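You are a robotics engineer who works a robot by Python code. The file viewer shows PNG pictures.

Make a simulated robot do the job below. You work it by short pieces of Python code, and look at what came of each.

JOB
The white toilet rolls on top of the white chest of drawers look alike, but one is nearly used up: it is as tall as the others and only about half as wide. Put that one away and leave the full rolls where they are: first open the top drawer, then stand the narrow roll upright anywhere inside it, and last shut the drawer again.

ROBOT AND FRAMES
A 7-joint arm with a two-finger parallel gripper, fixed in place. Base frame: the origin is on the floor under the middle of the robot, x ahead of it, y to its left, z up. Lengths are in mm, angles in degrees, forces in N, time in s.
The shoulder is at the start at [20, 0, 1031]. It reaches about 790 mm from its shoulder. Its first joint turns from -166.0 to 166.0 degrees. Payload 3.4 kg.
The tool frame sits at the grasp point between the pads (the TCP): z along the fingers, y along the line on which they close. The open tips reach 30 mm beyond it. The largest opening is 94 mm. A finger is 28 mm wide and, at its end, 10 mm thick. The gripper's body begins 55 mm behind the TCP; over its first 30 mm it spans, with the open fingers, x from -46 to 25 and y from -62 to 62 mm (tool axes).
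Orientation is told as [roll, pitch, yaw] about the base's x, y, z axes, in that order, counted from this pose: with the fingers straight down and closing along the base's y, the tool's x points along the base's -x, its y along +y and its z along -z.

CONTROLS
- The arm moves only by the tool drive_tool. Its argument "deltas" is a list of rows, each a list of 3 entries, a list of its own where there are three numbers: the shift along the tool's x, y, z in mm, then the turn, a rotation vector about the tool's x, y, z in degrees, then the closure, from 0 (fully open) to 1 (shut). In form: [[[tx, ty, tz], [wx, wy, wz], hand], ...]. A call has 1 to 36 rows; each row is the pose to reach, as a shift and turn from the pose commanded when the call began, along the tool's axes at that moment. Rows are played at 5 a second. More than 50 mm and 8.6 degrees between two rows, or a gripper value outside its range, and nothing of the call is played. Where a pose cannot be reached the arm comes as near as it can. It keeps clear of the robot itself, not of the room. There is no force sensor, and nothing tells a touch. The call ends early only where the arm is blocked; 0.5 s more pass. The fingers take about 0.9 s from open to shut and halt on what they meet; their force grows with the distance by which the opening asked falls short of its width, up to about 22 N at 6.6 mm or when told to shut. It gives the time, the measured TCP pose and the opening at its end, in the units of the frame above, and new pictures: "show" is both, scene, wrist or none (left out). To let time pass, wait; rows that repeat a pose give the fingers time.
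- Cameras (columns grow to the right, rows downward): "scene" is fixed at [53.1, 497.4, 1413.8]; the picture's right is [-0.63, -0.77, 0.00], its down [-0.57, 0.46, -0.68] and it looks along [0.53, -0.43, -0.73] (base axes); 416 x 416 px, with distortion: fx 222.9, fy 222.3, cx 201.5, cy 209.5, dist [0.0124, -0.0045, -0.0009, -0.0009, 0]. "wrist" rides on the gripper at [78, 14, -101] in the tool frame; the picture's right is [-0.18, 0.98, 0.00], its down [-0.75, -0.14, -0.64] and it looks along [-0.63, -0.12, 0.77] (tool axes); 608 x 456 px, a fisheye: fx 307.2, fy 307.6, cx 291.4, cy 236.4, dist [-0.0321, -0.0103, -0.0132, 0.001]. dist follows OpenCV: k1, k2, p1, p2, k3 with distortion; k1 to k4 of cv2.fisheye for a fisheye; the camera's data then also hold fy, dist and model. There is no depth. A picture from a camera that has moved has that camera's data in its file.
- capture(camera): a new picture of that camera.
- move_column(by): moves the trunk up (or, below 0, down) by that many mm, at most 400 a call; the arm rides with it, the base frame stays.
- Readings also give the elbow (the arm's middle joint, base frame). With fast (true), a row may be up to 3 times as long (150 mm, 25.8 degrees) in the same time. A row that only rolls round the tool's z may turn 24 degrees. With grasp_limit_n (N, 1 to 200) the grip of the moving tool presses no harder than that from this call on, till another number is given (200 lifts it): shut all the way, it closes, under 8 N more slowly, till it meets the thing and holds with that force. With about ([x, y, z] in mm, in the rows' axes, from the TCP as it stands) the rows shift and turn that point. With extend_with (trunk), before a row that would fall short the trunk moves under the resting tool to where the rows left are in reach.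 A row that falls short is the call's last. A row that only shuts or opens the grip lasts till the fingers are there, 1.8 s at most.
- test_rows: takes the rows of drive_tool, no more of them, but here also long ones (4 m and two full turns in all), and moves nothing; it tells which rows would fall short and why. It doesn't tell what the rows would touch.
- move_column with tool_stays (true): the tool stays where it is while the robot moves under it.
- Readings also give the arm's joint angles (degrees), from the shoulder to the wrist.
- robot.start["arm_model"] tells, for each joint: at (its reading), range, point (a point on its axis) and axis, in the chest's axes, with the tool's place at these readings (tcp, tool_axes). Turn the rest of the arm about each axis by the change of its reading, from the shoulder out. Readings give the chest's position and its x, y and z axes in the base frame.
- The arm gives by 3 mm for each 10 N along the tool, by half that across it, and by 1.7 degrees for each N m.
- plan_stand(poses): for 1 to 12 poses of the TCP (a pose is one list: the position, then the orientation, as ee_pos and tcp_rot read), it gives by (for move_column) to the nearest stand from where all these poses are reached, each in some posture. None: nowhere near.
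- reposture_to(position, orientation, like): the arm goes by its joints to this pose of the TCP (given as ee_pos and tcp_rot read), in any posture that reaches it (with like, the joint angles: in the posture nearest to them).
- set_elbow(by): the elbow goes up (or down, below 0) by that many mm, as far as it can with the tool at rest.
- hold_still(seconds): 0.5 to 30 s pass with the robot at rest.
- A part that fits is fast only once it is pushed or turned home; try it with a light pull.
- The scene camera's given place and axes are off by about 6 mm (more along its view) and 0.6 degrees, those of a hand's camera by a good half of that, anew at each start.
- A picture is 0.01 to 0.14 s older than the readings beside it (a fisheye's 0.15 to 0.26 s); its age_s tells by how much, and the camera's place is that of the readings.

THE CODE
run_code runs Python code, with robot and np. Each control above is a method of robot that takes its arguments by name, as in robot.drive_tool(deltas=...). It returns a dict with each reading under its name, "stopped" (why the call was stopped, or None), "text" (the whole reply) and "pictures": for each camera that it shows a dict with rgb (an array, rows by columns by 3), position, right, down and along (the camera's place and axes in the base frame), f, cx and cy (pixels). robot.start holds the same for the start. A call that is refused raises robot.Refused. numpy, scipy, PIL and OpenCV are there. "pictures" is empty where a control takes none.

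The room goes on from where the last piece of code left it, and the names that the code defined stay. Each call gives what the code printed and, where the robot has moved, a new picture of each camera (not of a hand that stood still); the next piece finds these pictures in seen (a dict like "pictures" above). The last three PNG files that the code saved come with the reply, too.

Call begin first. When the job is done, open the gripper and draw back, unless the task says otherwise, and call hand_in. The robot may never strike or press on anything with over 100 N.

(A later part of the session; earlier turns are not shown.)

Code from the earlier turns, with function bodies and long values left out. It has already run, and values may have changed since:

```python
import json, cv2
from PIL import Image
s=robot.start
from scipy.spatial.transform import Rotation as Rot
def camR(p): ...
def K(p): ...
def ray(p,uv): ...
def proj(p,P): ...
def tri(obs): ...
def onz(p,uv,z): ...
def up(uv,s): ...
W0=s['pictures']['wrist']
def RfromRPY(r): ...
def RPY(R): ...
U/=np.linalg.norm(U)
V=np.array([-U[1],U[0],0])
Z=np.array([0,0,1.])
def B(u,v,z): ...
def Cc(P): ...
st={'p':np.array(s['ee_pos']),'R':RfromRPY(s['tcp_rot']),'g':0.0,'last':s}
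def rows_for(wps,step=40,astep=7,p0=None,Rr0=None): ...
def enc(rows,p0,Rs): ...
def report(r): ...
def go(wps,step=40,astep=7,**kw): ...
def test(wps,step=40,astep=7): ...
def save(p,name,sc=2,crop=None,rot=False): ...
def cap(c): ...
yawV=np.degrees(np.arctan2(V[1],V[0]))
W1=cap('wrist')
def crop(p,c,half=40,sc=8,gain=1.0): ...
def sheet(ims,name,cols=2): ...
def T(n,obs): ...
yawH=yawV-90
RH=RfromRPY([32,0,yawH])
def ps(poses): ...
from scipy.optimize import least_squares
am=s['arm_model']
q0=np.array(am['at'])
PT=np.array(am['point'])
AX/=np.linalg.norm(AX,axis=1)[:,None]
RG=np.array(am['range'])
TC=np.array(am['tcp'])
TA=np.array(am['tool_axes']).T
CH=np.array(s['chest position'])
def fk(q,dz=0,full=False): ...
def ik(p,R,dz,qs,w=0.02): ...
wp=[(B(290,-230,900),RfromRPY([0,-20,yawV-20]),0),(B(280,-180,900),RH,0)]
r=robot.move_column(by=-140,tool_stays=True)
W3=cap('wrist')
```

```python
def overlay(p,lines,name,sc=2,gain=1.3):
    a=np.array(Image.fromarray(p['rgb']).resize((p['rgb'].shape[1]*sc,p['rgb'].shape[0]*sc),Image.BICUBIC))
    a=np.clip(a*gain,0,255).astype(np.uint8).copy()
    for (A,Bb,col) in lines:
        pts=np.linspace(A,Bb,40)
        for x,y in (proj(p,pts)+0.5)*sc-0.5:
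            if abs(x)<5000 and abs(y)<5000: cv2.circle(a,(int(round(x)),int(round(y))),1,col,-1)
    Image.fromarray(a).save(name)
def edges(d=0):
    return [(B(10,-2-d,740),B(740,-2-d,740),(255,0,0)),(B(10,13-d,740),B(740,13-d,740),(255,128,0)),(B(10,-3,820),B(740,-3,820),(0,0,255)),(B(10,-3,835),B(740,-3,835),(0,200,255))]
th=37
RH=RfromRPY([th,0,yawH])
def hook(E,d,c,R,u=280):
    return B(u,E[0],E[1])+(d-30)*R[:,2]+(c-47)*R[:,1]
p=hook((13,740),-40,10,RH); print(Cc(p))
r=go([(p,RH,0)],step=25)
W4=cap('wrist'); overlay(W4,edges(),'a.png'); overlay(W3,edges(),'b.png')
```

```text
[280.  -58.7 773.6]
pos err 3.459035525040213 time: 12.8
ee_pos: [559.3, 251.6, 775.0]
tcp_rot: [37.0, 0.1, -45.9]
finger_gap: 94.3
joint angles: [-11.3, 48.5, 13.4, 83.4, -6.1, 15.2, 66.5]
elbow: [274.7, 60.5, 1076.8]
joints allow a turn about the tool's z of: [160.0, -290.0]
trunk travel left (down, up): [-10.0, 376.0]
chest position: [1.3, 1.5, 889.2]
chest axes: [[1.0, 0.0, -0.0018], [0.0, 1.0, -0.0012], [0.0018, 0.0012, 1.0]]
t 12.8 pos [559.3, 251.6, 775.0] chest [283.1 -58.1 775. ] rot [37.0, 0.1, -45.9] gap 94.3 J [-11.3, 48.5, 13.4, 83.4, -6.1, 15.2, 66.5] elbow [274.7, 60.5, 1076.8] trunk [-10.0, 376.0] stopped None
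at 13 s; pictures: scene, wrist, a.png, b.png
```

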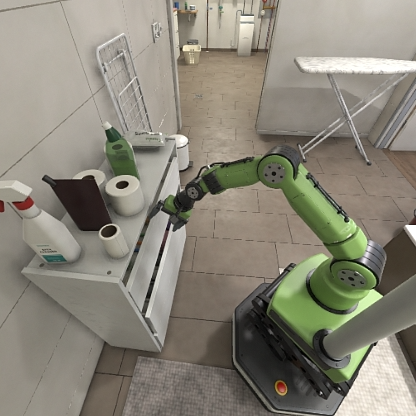

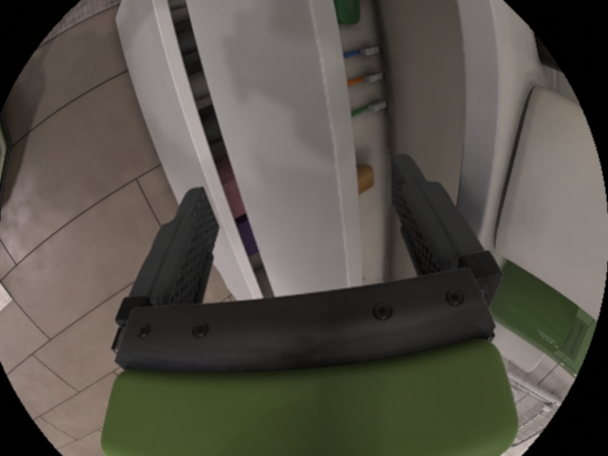

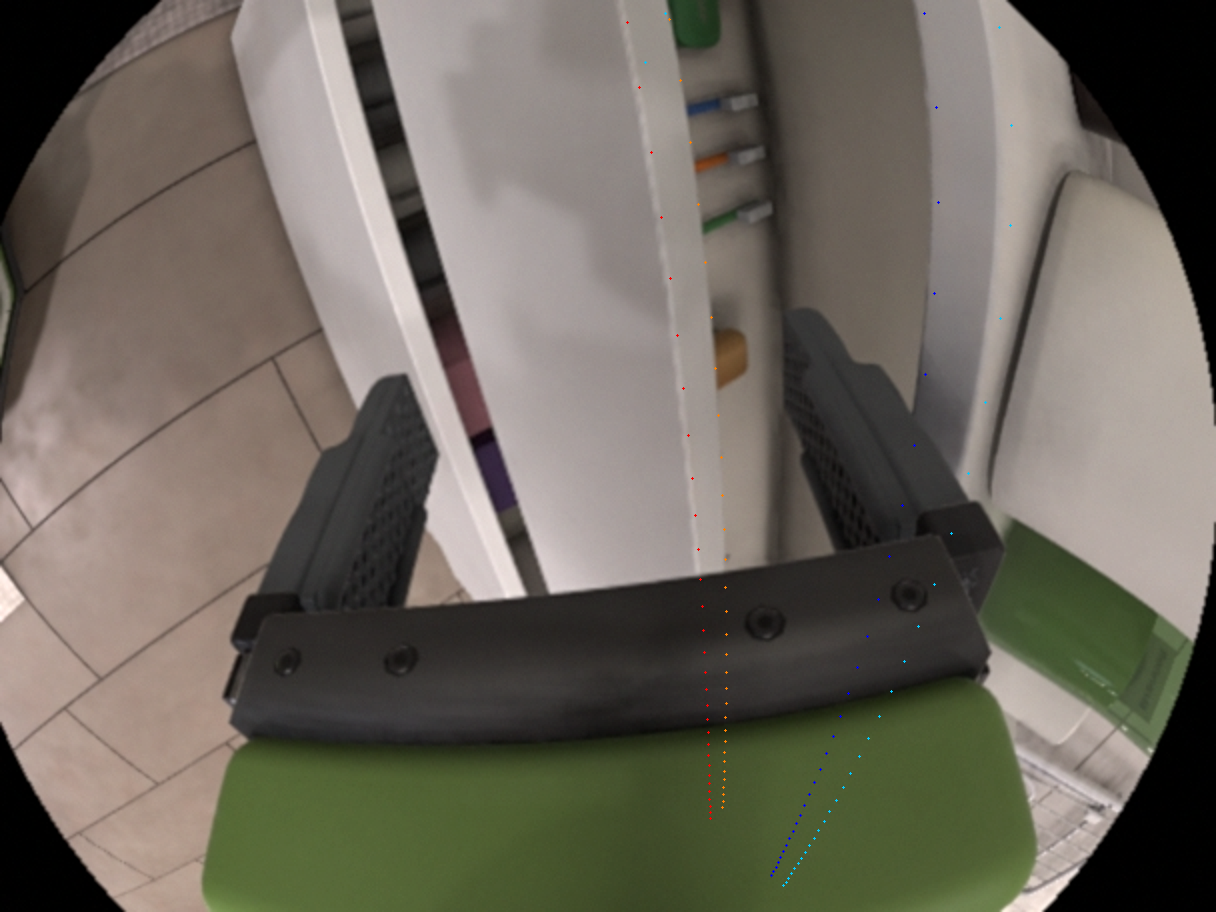

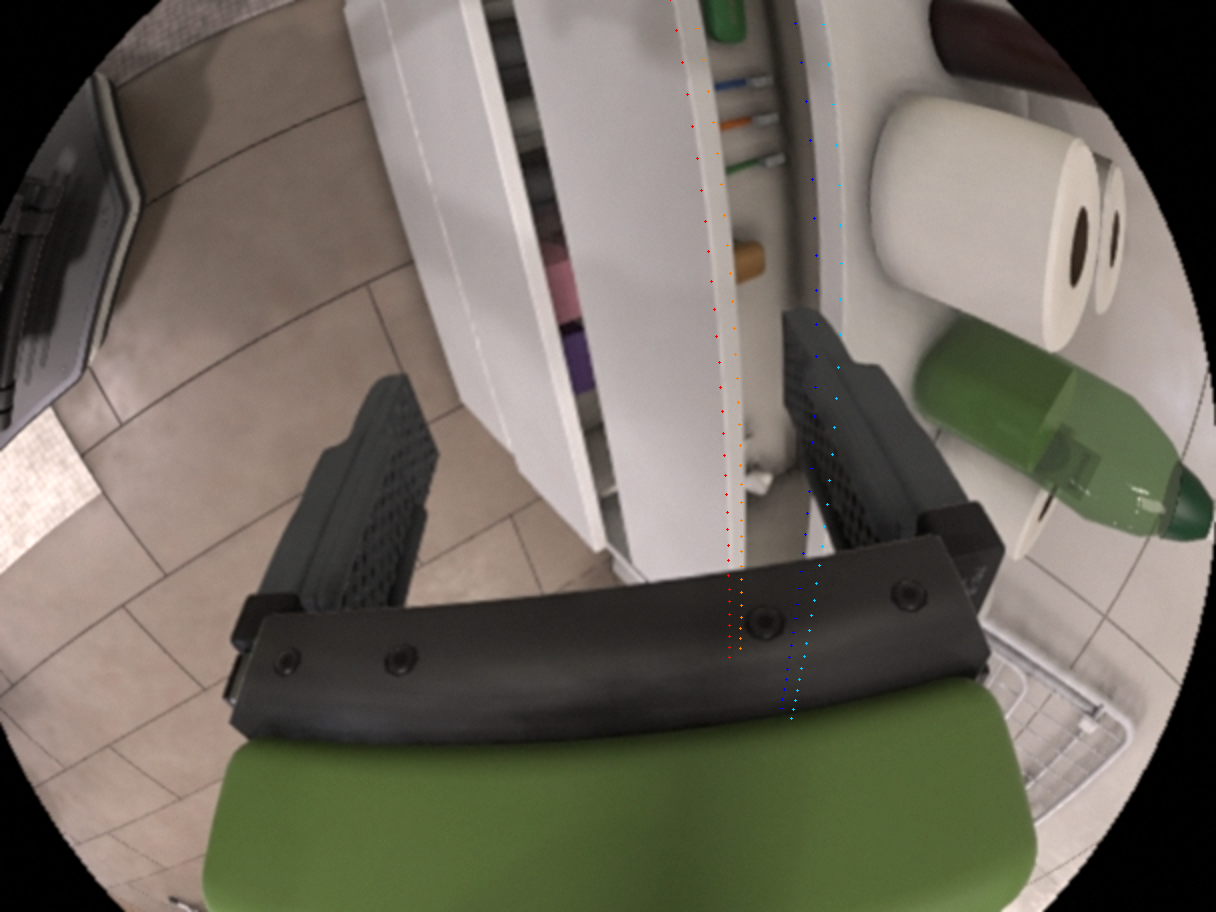

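```python
def sync():
    r=st['last']; st['p']=np.array(r['ee_pos']); st['R']=RfromRPY(r['tcp_rot'])
sync()
def fingerlines(r,h=47):
    p=np.array(r['ee_pos']);R=RfromRPY(r['tcp_rot']);L=[]
    for sy in (1,-1):
        for x in (14,-14): L.append((p+R@[x,sy*h,30],p+R@[x,sy*h,-55],(0,255,0)))
        L.append((p+R@[14,sy*h,30],p+R@[-14,sy*h,30],(0,255,0)))
        L.append((p+R@[25,sy*62,-55],p+R@[25,sy*62,-85],(255,255,0)))
    return L
p=hook((13,740),0,9,RH)
r=go([(p,RH,0)],step=12)
W5=cap('wrist'); overlay(W5,edges()+fingerlines(r),'a.png')
```

```text
t 14.1 pos [571.8, 268.5, 739.5] chest [279.6 -37.4 739.5] rot [37.0, -0.3, -46.4] gap 94.3 J [-13.9, 55.0, 13.0, 77.5, -4.2, 14.1, 66.7] elbow [295.9, 75.1, 1048.6] trunk [-10.0, 376.0] stopped None
at 14 s; pictures: scene, wrist, a.png
```

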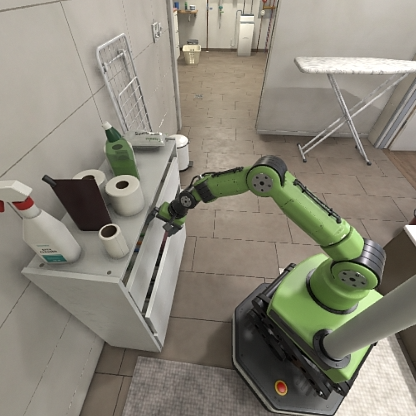

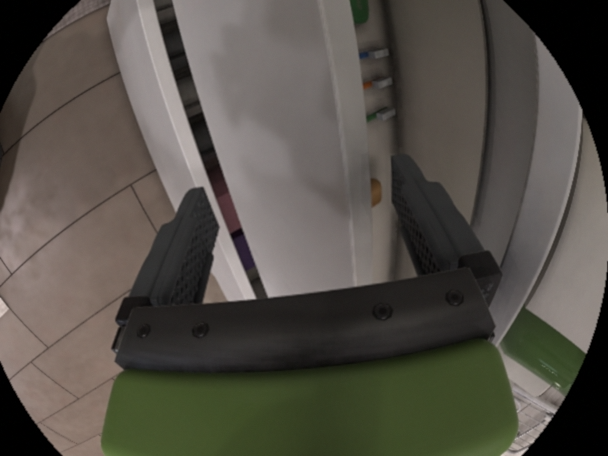

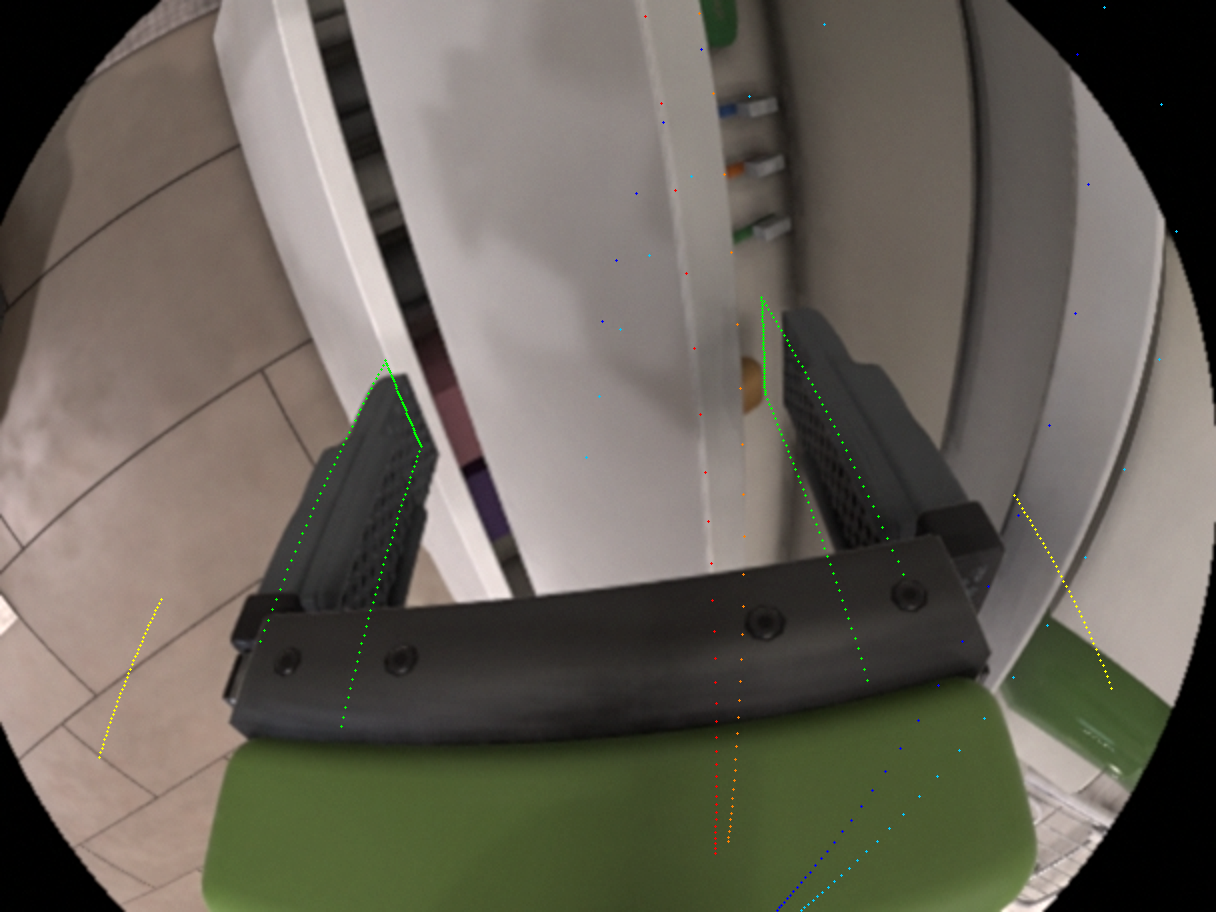

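```python
p=hook((13,740),28,5,RH)
r=go([(p,RH,0)],step=8)
W6=cap('wrist'); save(W6,'a.png',1.5)
r=go([(p-V*60,RH,0)],step=5)
W7=cap('wrist'); overlay(W7,edges(45),'b.png')
```

```text
t 16.0 pos [581.9, 276.9, 716.7] chest [280.6 -24.3 716.7] rot [37.0, -0.3, -46.4] gap 94.3 J [-14.9, 59.6, 12.9, 72.8, -3.7, 14.1, 66.4] elbow [303.0, 86.2, 1024.8] trunk [-10.0, 376.0] stopped None
pos err 3.0282222049506857 time: 19.0
ee_pos: [538.7, 237.7, 719.0]
tcp_rot: [37.1, -0.3, -46.5]
finger_gap: 94.3
joint angles: [-10.5, 51.8, 12.8, 92.0, -6.3, 3.3, 64.1]
elbow: [288.5, 54.2, 1064.8]
joints allow a turn about the tool's z of: [150.0, -270.0]
trunk travel left (down, up): [-10.0, 376.0]
chest position: [1.4, 1.6, 889.2]
chest axes: [[1.0, 0.0, -0.0019], [0.0, 1.0, -0.0013], [0.0019, 0.0013, 1.0]]
t 19.0 pos [538.7, 237.7, 719.0] chest [278.9 -82.6 719. ] rot [37.1, -0.3, -46.5] gap 94.3 J [-10.5, 51.8, 12.8, 92.0, -6.3, 3.3, 64.1] elbow [288.5, 54.2, 1064.8] trunk [-10.0, 376.0] stopped None
at 19 s; pictures: scene, wrist, a.png, b.png
```

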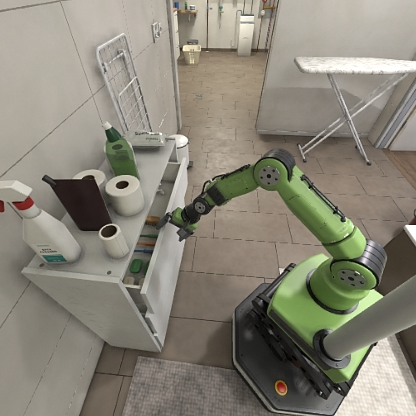

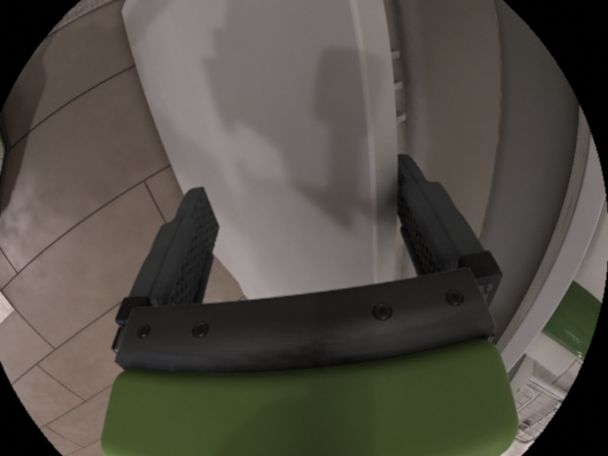

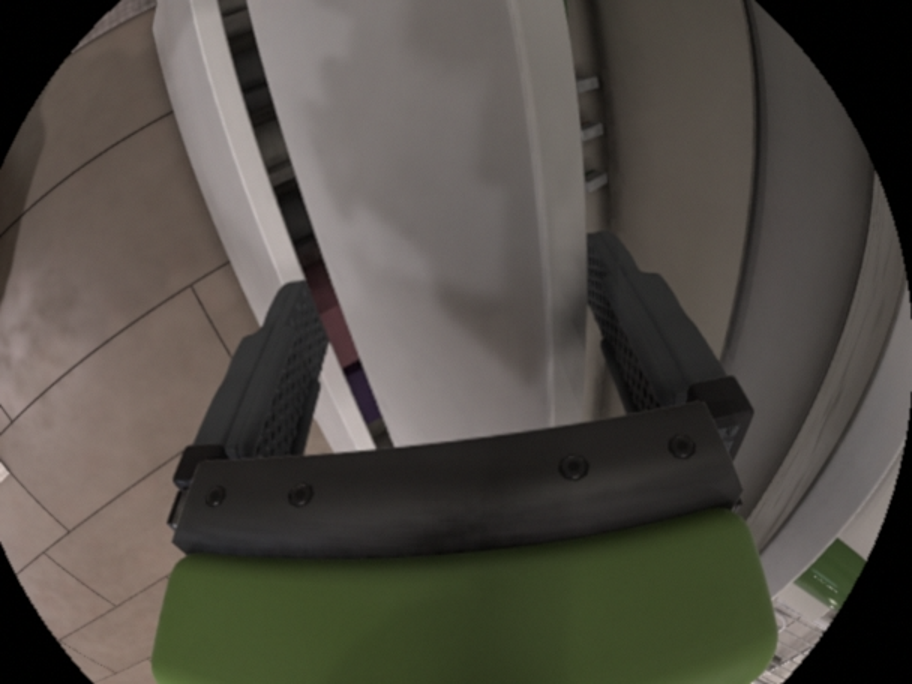

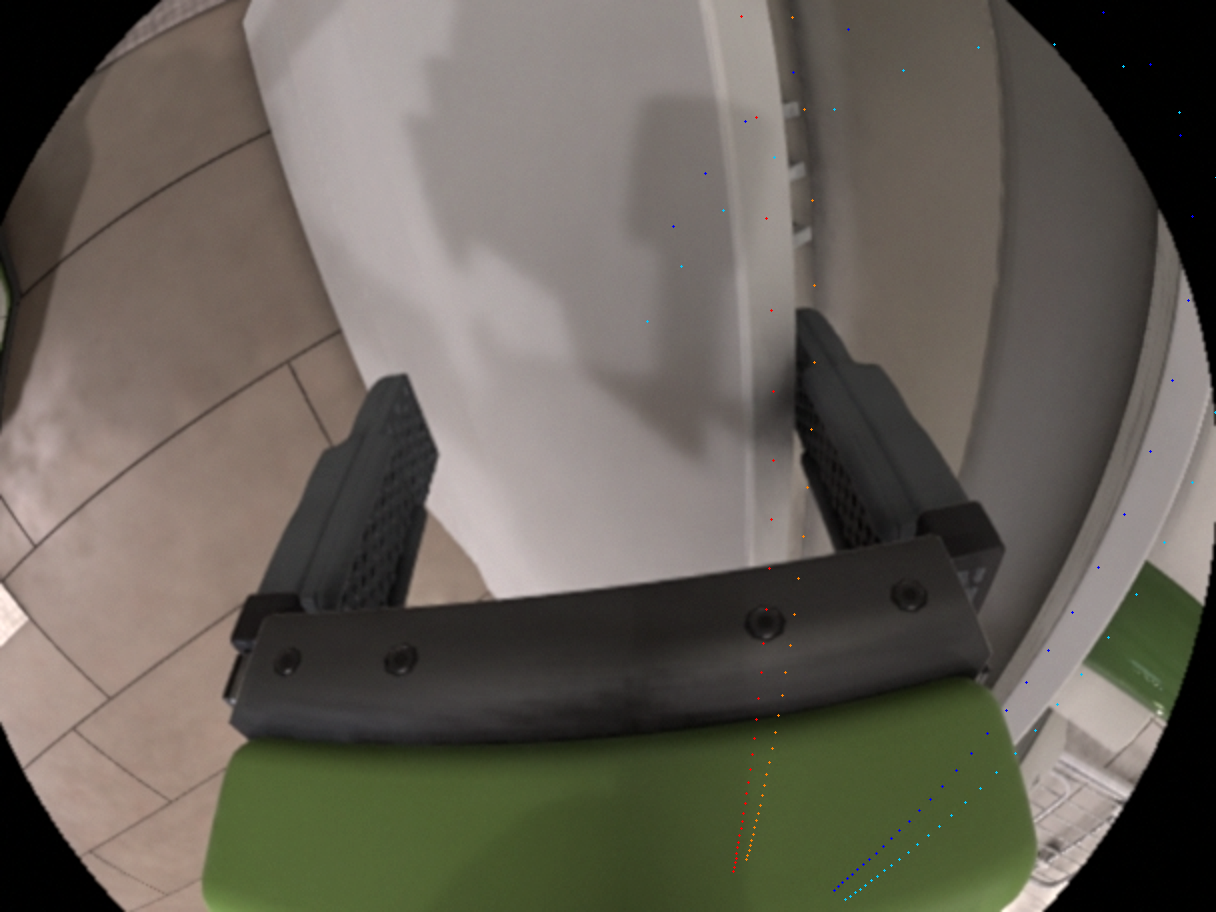

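```python
T('orange brush',[(W3,(383,60)),(W5,(386,82)),(W4,(375,77.5))])
p_h=p.copy()
import io,contextlib
def qgo(*a,**k):
    with contextlib.redirect_stdout(io.StringIO()): r=go(*a,**k)
    e=np.array(r['ee_pos'])-st['p']
    print('at',Cc(r['ee_pos']),'err',np.round([e@U,e@V,e[2]],1),'rot',r['tcp_rot'],'gap',r['finger_gap'],'J',r['joint angles'],r['stopped'])
    return r,np.linalg.norm(e)
for d in (100,130,150,165):
    r,e=qgo([(p_h-V*d,RH,0)],step=5)
    if e>5 or r['stopped']: break
S=cap('scene'); save(S,'a.png',4,crop=(0,100,260,360))
```

```text
orange brush [747.3 429.1 607.2] [285.4 200.4 607.2] [0.6, 0.8, 1.0]
at [ 277.  -122.1  719.1] err [-3.  -0.4  2.8] rot [37.3, -0.2, -46.4] gap 94.3 J [-7.3, 47.7, 12.4, 102.9, -8.8, -2.8, 61.5] None
at [ 277.7 -151.2  718.3] err [-2.3  0.5  2. ] rot [37.1, -0.1, -46.4] gap 94.3 J [-4.8, 45.0, 11.9, 110.1, -10.7, -6.5, 59.0] None
at [ 278.1 -171.9  717.8] err [-1.9 -0.1  1.5] rot [37.3, -0.2, -46.6] gap 94.3 J [-3.0, 43.4, 11.6, 114.9, -12.1, -9.4, 57.0] None
at [ 279.1 -189.5  718.2] err [-0.9 -2.7  1.9] rot [37.1, -0.4, -46.5] gap 94.3 J [-1.5, 42.1, 11.2, 118.5, -13.3, -11.0, 55.2] None
at 25 s; pictures: scene, wrist, a.png
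```

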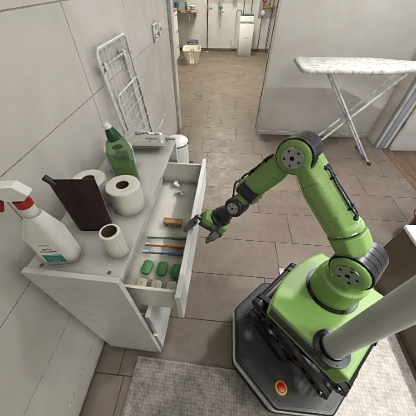

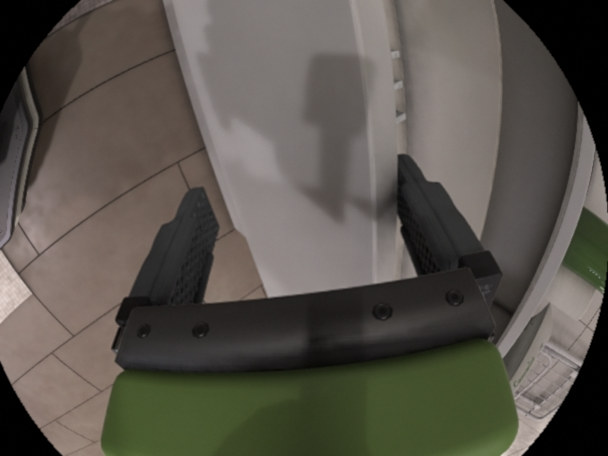

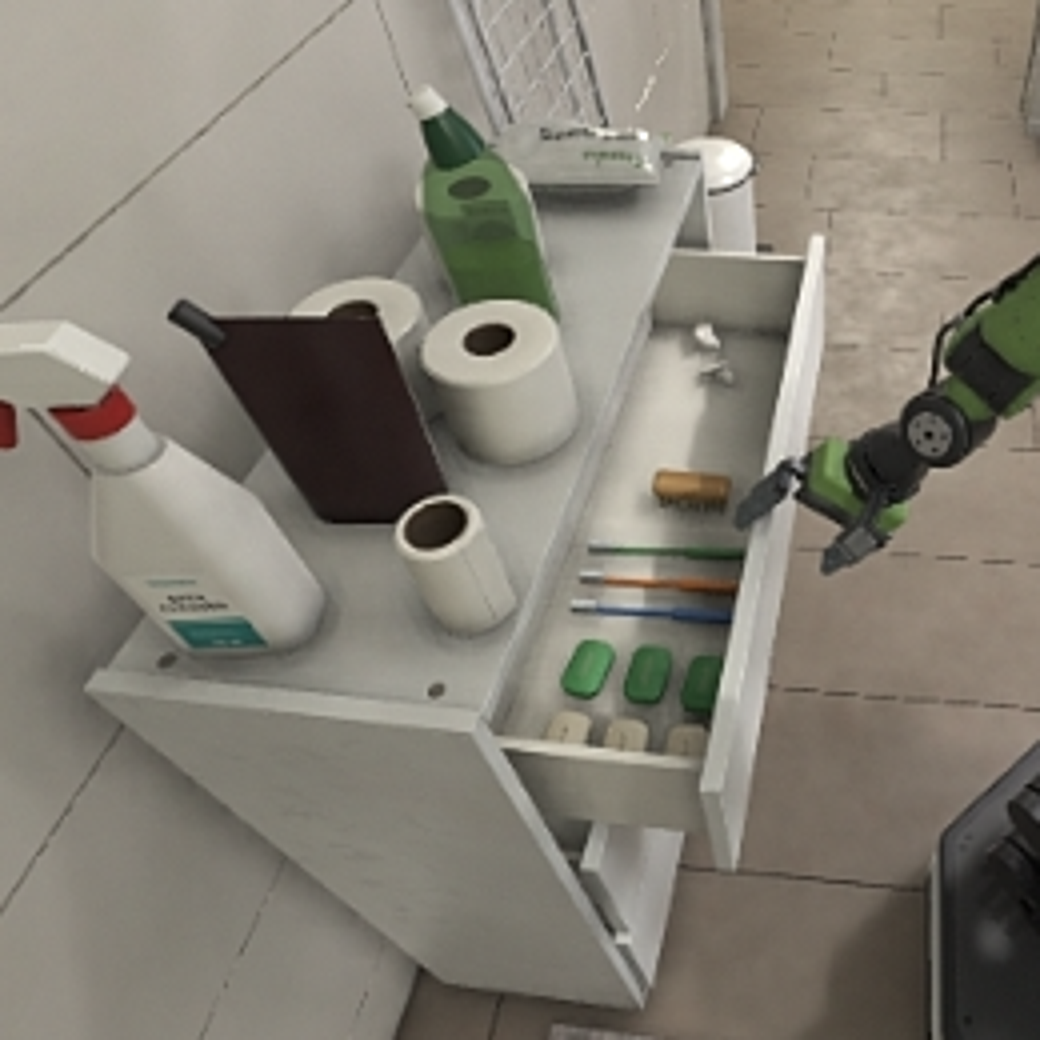

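```python
for d in (175,185,195,205,215):
    r,e=qgo([(p_h-V*d,RH,0)],step=4)
    ev=(np.array(r['ee_pos'])-st['p'])@V
    if e>5 or ev>1.5 or r['stopped']: break
S=cap('scene'); save(S,'a.png',4,crop=(0,100,260,360))
```

```text
at [ 278.2 -197.   718.4] err [-1.8 -0.3  2.1] rot [37.3, -0.1, -46.5] gap 94.3 J [-0.6, 41.6, 11.1, 120.4, -14.1, -12.2, 54.2] None
at [ 278.3 -207.4  717.6] err [-1.7 -0.7  1.3] rot [37.4, -0.1, -46.5] gap 94.3 J [0.5, 41.0, 10.9, 122.6, -15.0, -13.4, 52.8] None
at [ 277.4 -216.8  717.6] err [-2.6 -0.   1.3] rot [37.1, -0.1, -46.5] gap 94.3 J [1.4, 40.3, 10.7, 124.6, -15.6, -14.2, 51.6] None
at [ 276.7 -226.9  717.9] err [-3.3 -0.1  1.6] rot [37.3, -0.2, -46.4] gap 94.3 J [2.7, 39.9, 10.5, 126.7, -16.8, -15.3, 49.7] None
at [ 276.  -231.7  718.5] err [-4.   5.1  2.2] rot [37.3, -0.1, -46.6] gap 94.4 J [3.4, 39.2, 10.4, 128.0, -17.3, -15.9, 49.1] None
at 30 s; pictures: scene, wrist, a.png
```

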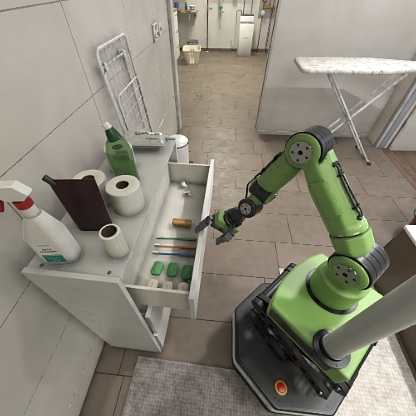

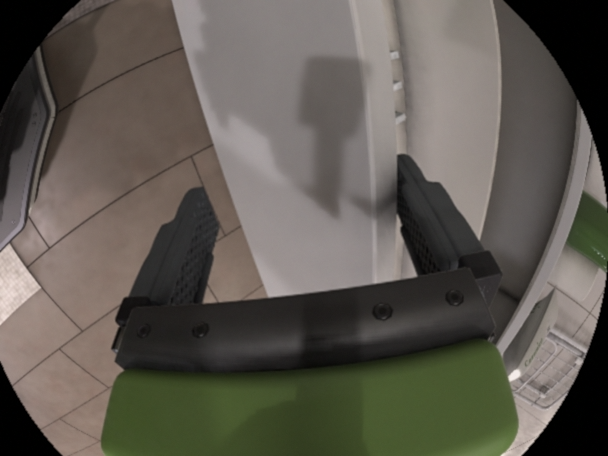

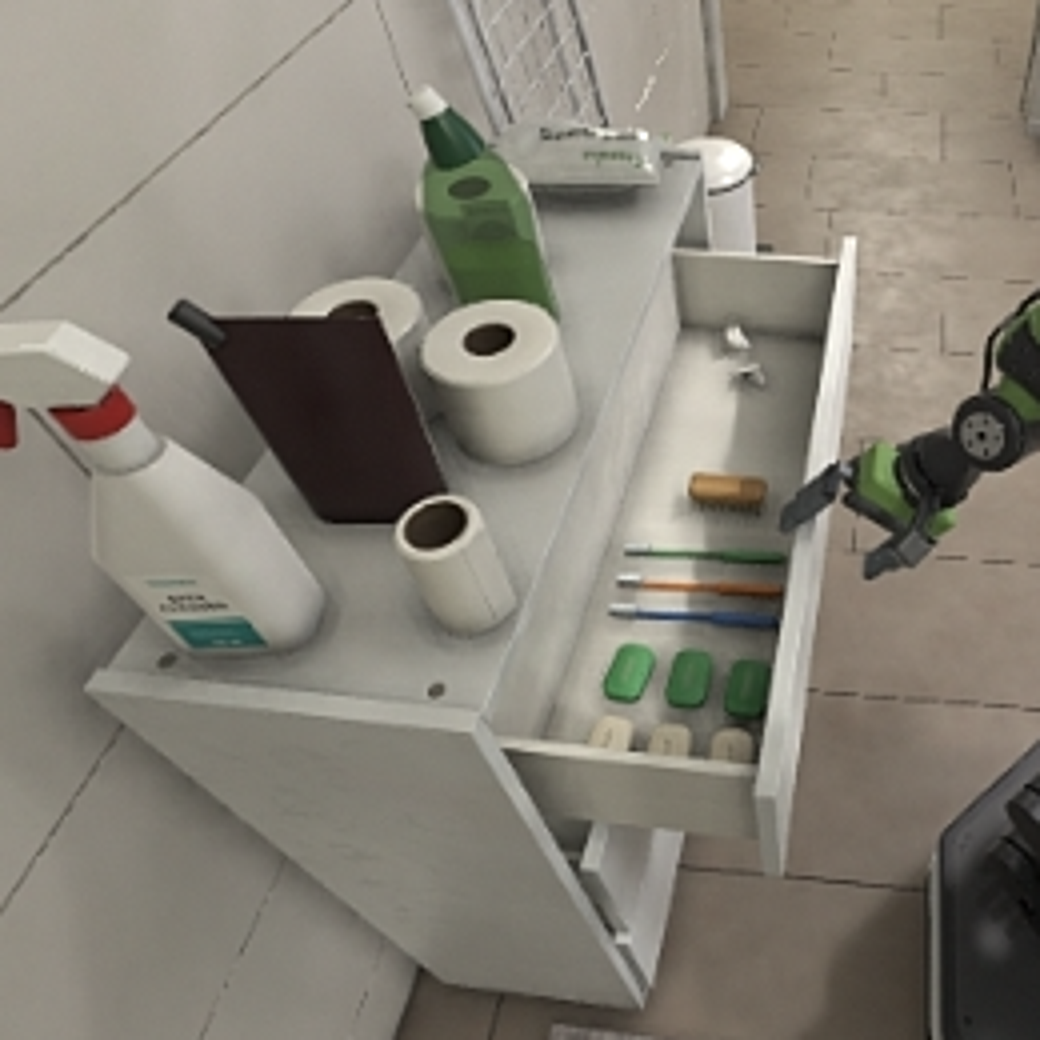

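```python
r,e=qgo([(p_h-V*197,RH,0)],step=6)
r,e=qgo([(p_h-V*197-RH[:,2]*45+Z*10,RH,0)],step=10)
r,e=qgo([(B(300,-230,850),RH,0),(B(440,-140,860),RfromRPY([0,-5,yawH+10]),0)],step=30)
W8=cap('wrist'); save(W8,'a.png',2); S8=cap('scene')
```

```text
at [ 277.7 -220.9  718.9] err [-2.3 -2.1  2.6] rot [37.0, -0.2, -46.4] gap 94.3 J [1.9, 40.3, 10.6, 125.0, -15.9, -14.1, 50.9] None
at [ 278.  -247.5  762.7] err [-2.  -1.6  0.4] rot [37.0, -0.3, -46.3] gap 94.3 J [5.3, 30.5, 10.3, 130.0, -18.3, -8.9, 50.5] None
at [ 427.  -150.7  862.4] err [-13.  -10.7   2.4] rot [3.2, -4.9, -37.4] gap 94.3 J [-8.6, 65.7, -1.1, 15.1, -2.3, 93.3, 47.8] None
at 35 s; pictures: scene, wrist, a.png
```

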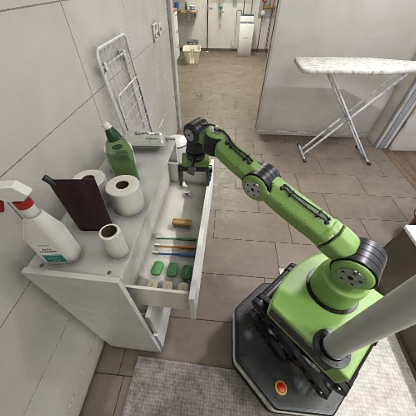

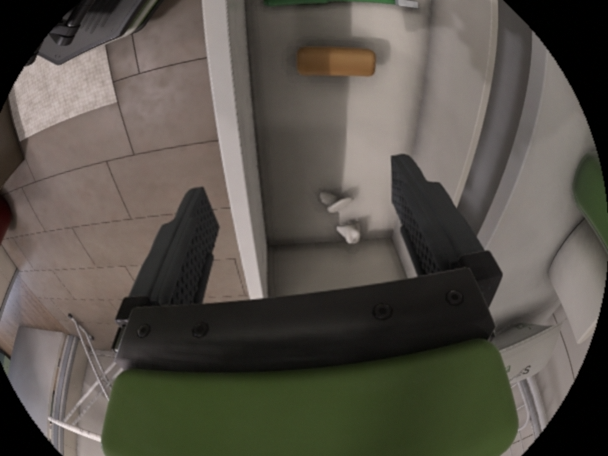

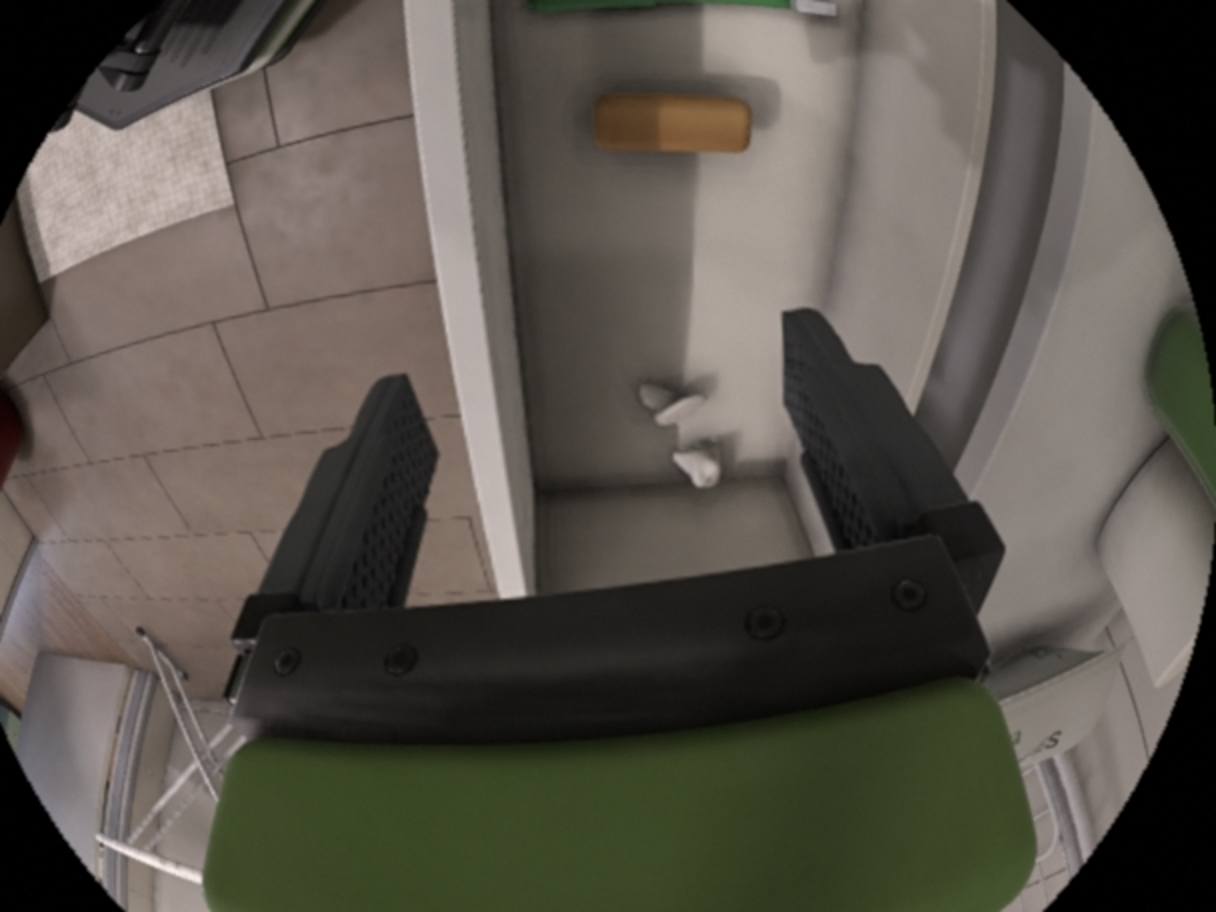

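```python
sync()
r,e=qgo([(B(340,-130,830),RfromRPY([10,-20,yawH+10]),0)],step=30)
W9=cap('wrist'); save(W9,'a.png',2)
r,e=qgo([(B(250,-170,900),RfromRPY([0,-15,yawH+45]),0),(B(120,-120,930),RfromRPY([0,-40,yawV]),0)],step=30)
W10=cap('wrist'); save(W10,'b.png',2)
```

```text
at [ 340.1 -125.2  829.9] err [ 0.1  4.8 -0.1] rot [9.8, -20.2, -36.2] gap 94.3 J [-31.7, 42.8, -19.6, 75.8, -3.6, 43.0, 56.7] None
at [ 120.2 -117.1  928.9] err [ 0.2  2.9 -1.1] rot [-0.1, -40.1, 44.2] gap 94.3 J [-56.7, 19.3, -26.2, 102.0, -15.1, 19.2, 1.1] None
at 39 s; pictures: scene, wrist, a.png, b.png
```

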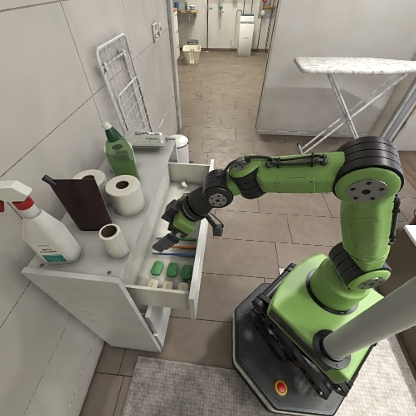

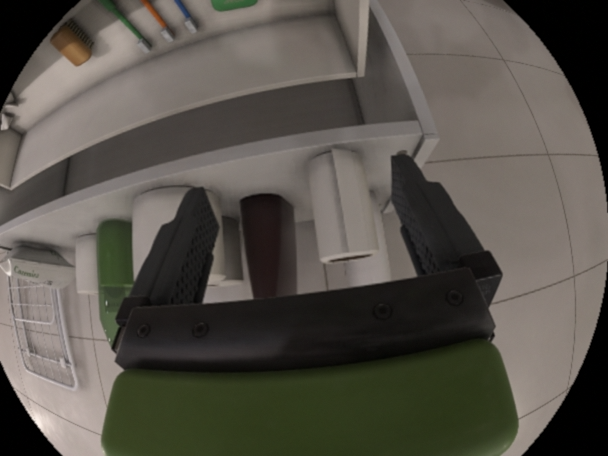

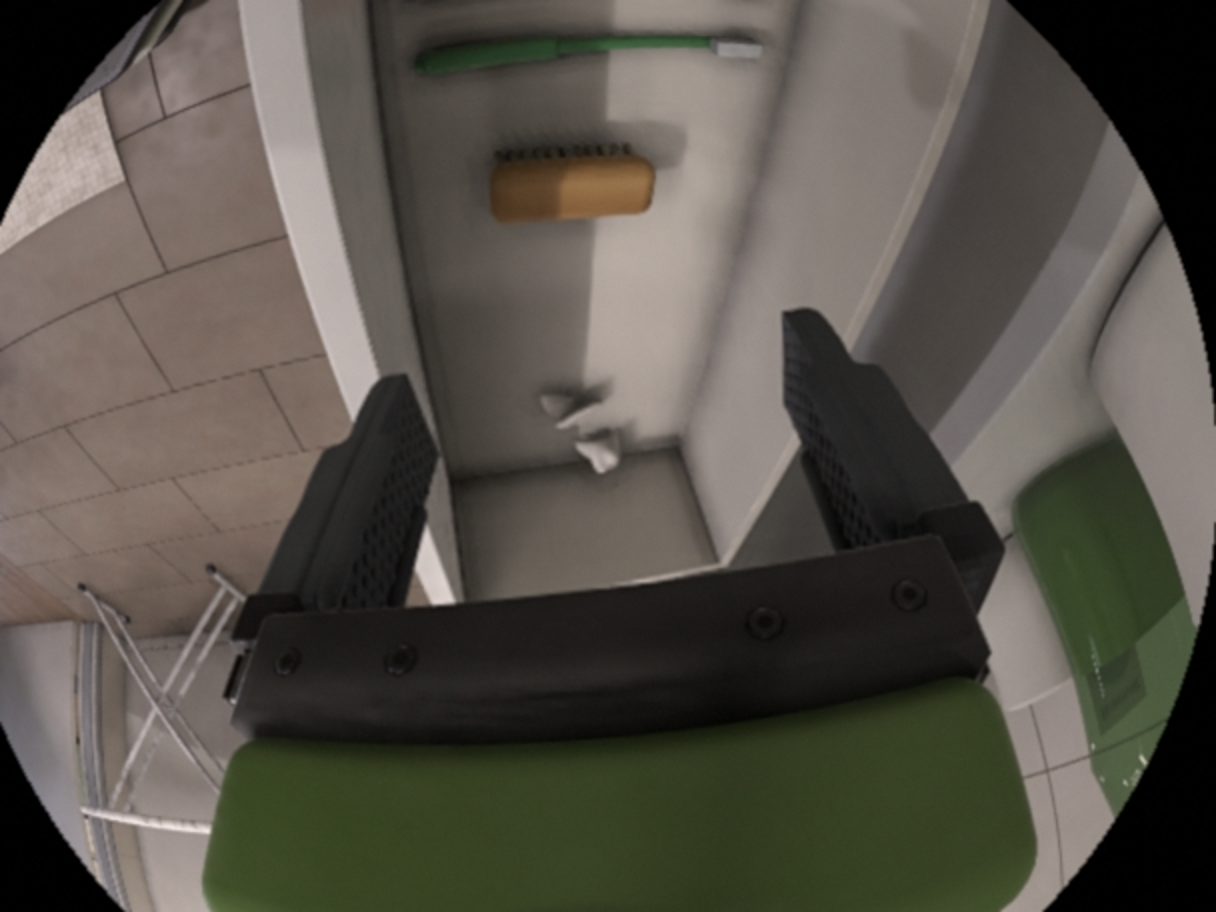

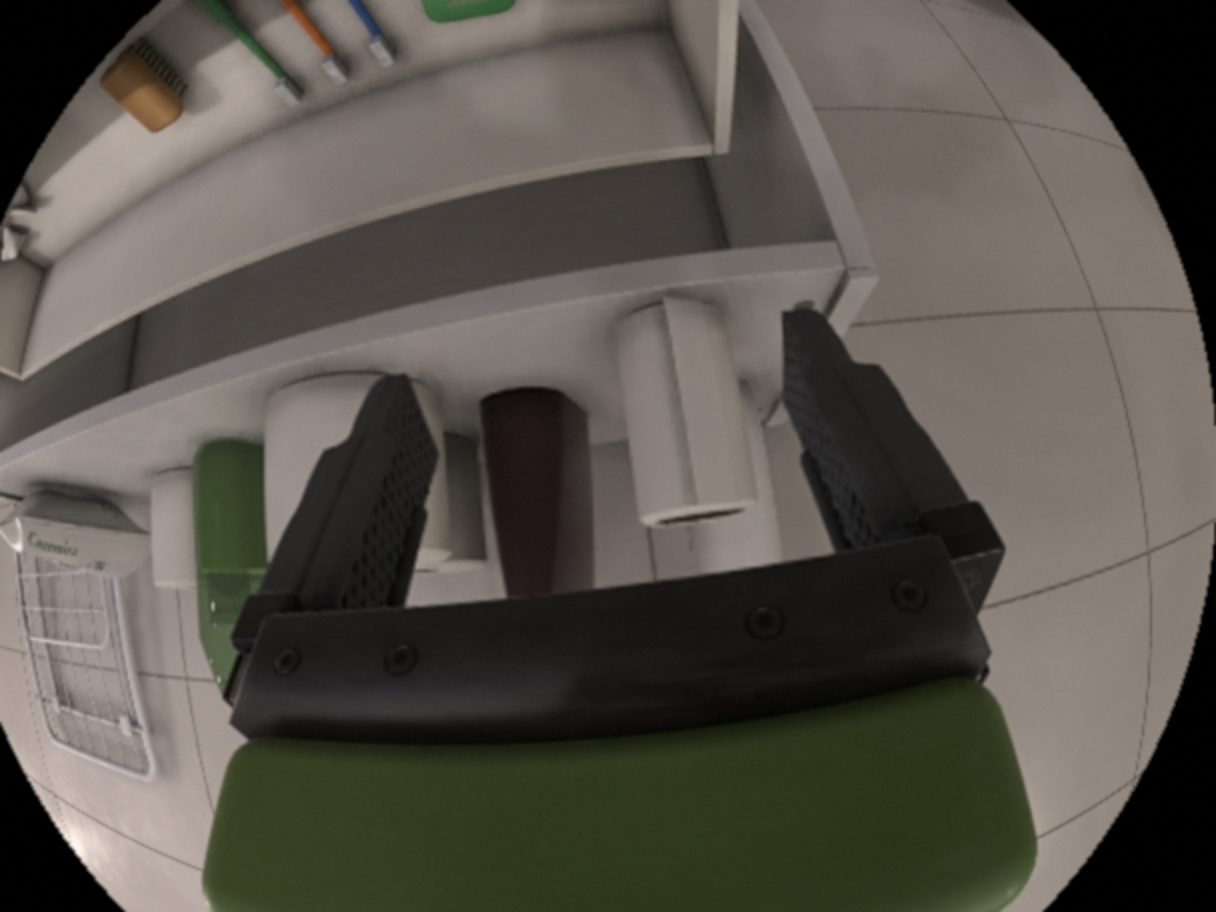

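```python
sync()
sheet([crop(W8,(400,20),25,8,1.4),crop(W9,(368,25),25,8,1.4),crop(W10,(162,36),25,8,1.4),
       crop(W8,(393,236),25,8,1.4),crop(W9,(345,225),25,8,1.4),crop(W10,(25,135),25,8,1.4),
       crop(W9,(360,280),25,8,1.4),crop(W10,(25,185),25,8,1.4),crop(W10,(422,135),25,8,1.4)],'a.png',3)
sheet([crop(S8,(165,245),25,8,1.),crop(S8,(178,178),25,8,1.),crop(S8,(112,235),25,8,1.),
       crop(W10,(348,250),25,8,1.4),crop(W0,(563,202),25,8,1.4),crop(W1,(312,276),25,8,1.4),
       crop(W3,(540,124),25,8,1.4),crop(S8,(122,185),25,8,1.),crop(W0,(507,308),25,8,1.4)],'b.png',3)
sheet([crop(W3,(380,60),25,8,1.4),crop(W4,(372,78),30,8,1.4)[40:440,40:440],crop(W5,(382,84),30,8,1.4)[40:440,40:440],
       crop(W4,(400,178),25,8,2),crop(W4,(205,208),25,8,2),crop(W10,(335,155),25,8,1.4)],'c.png',3)
```

```text
at 39 s; pictures: a.png, b.png, c.png
```

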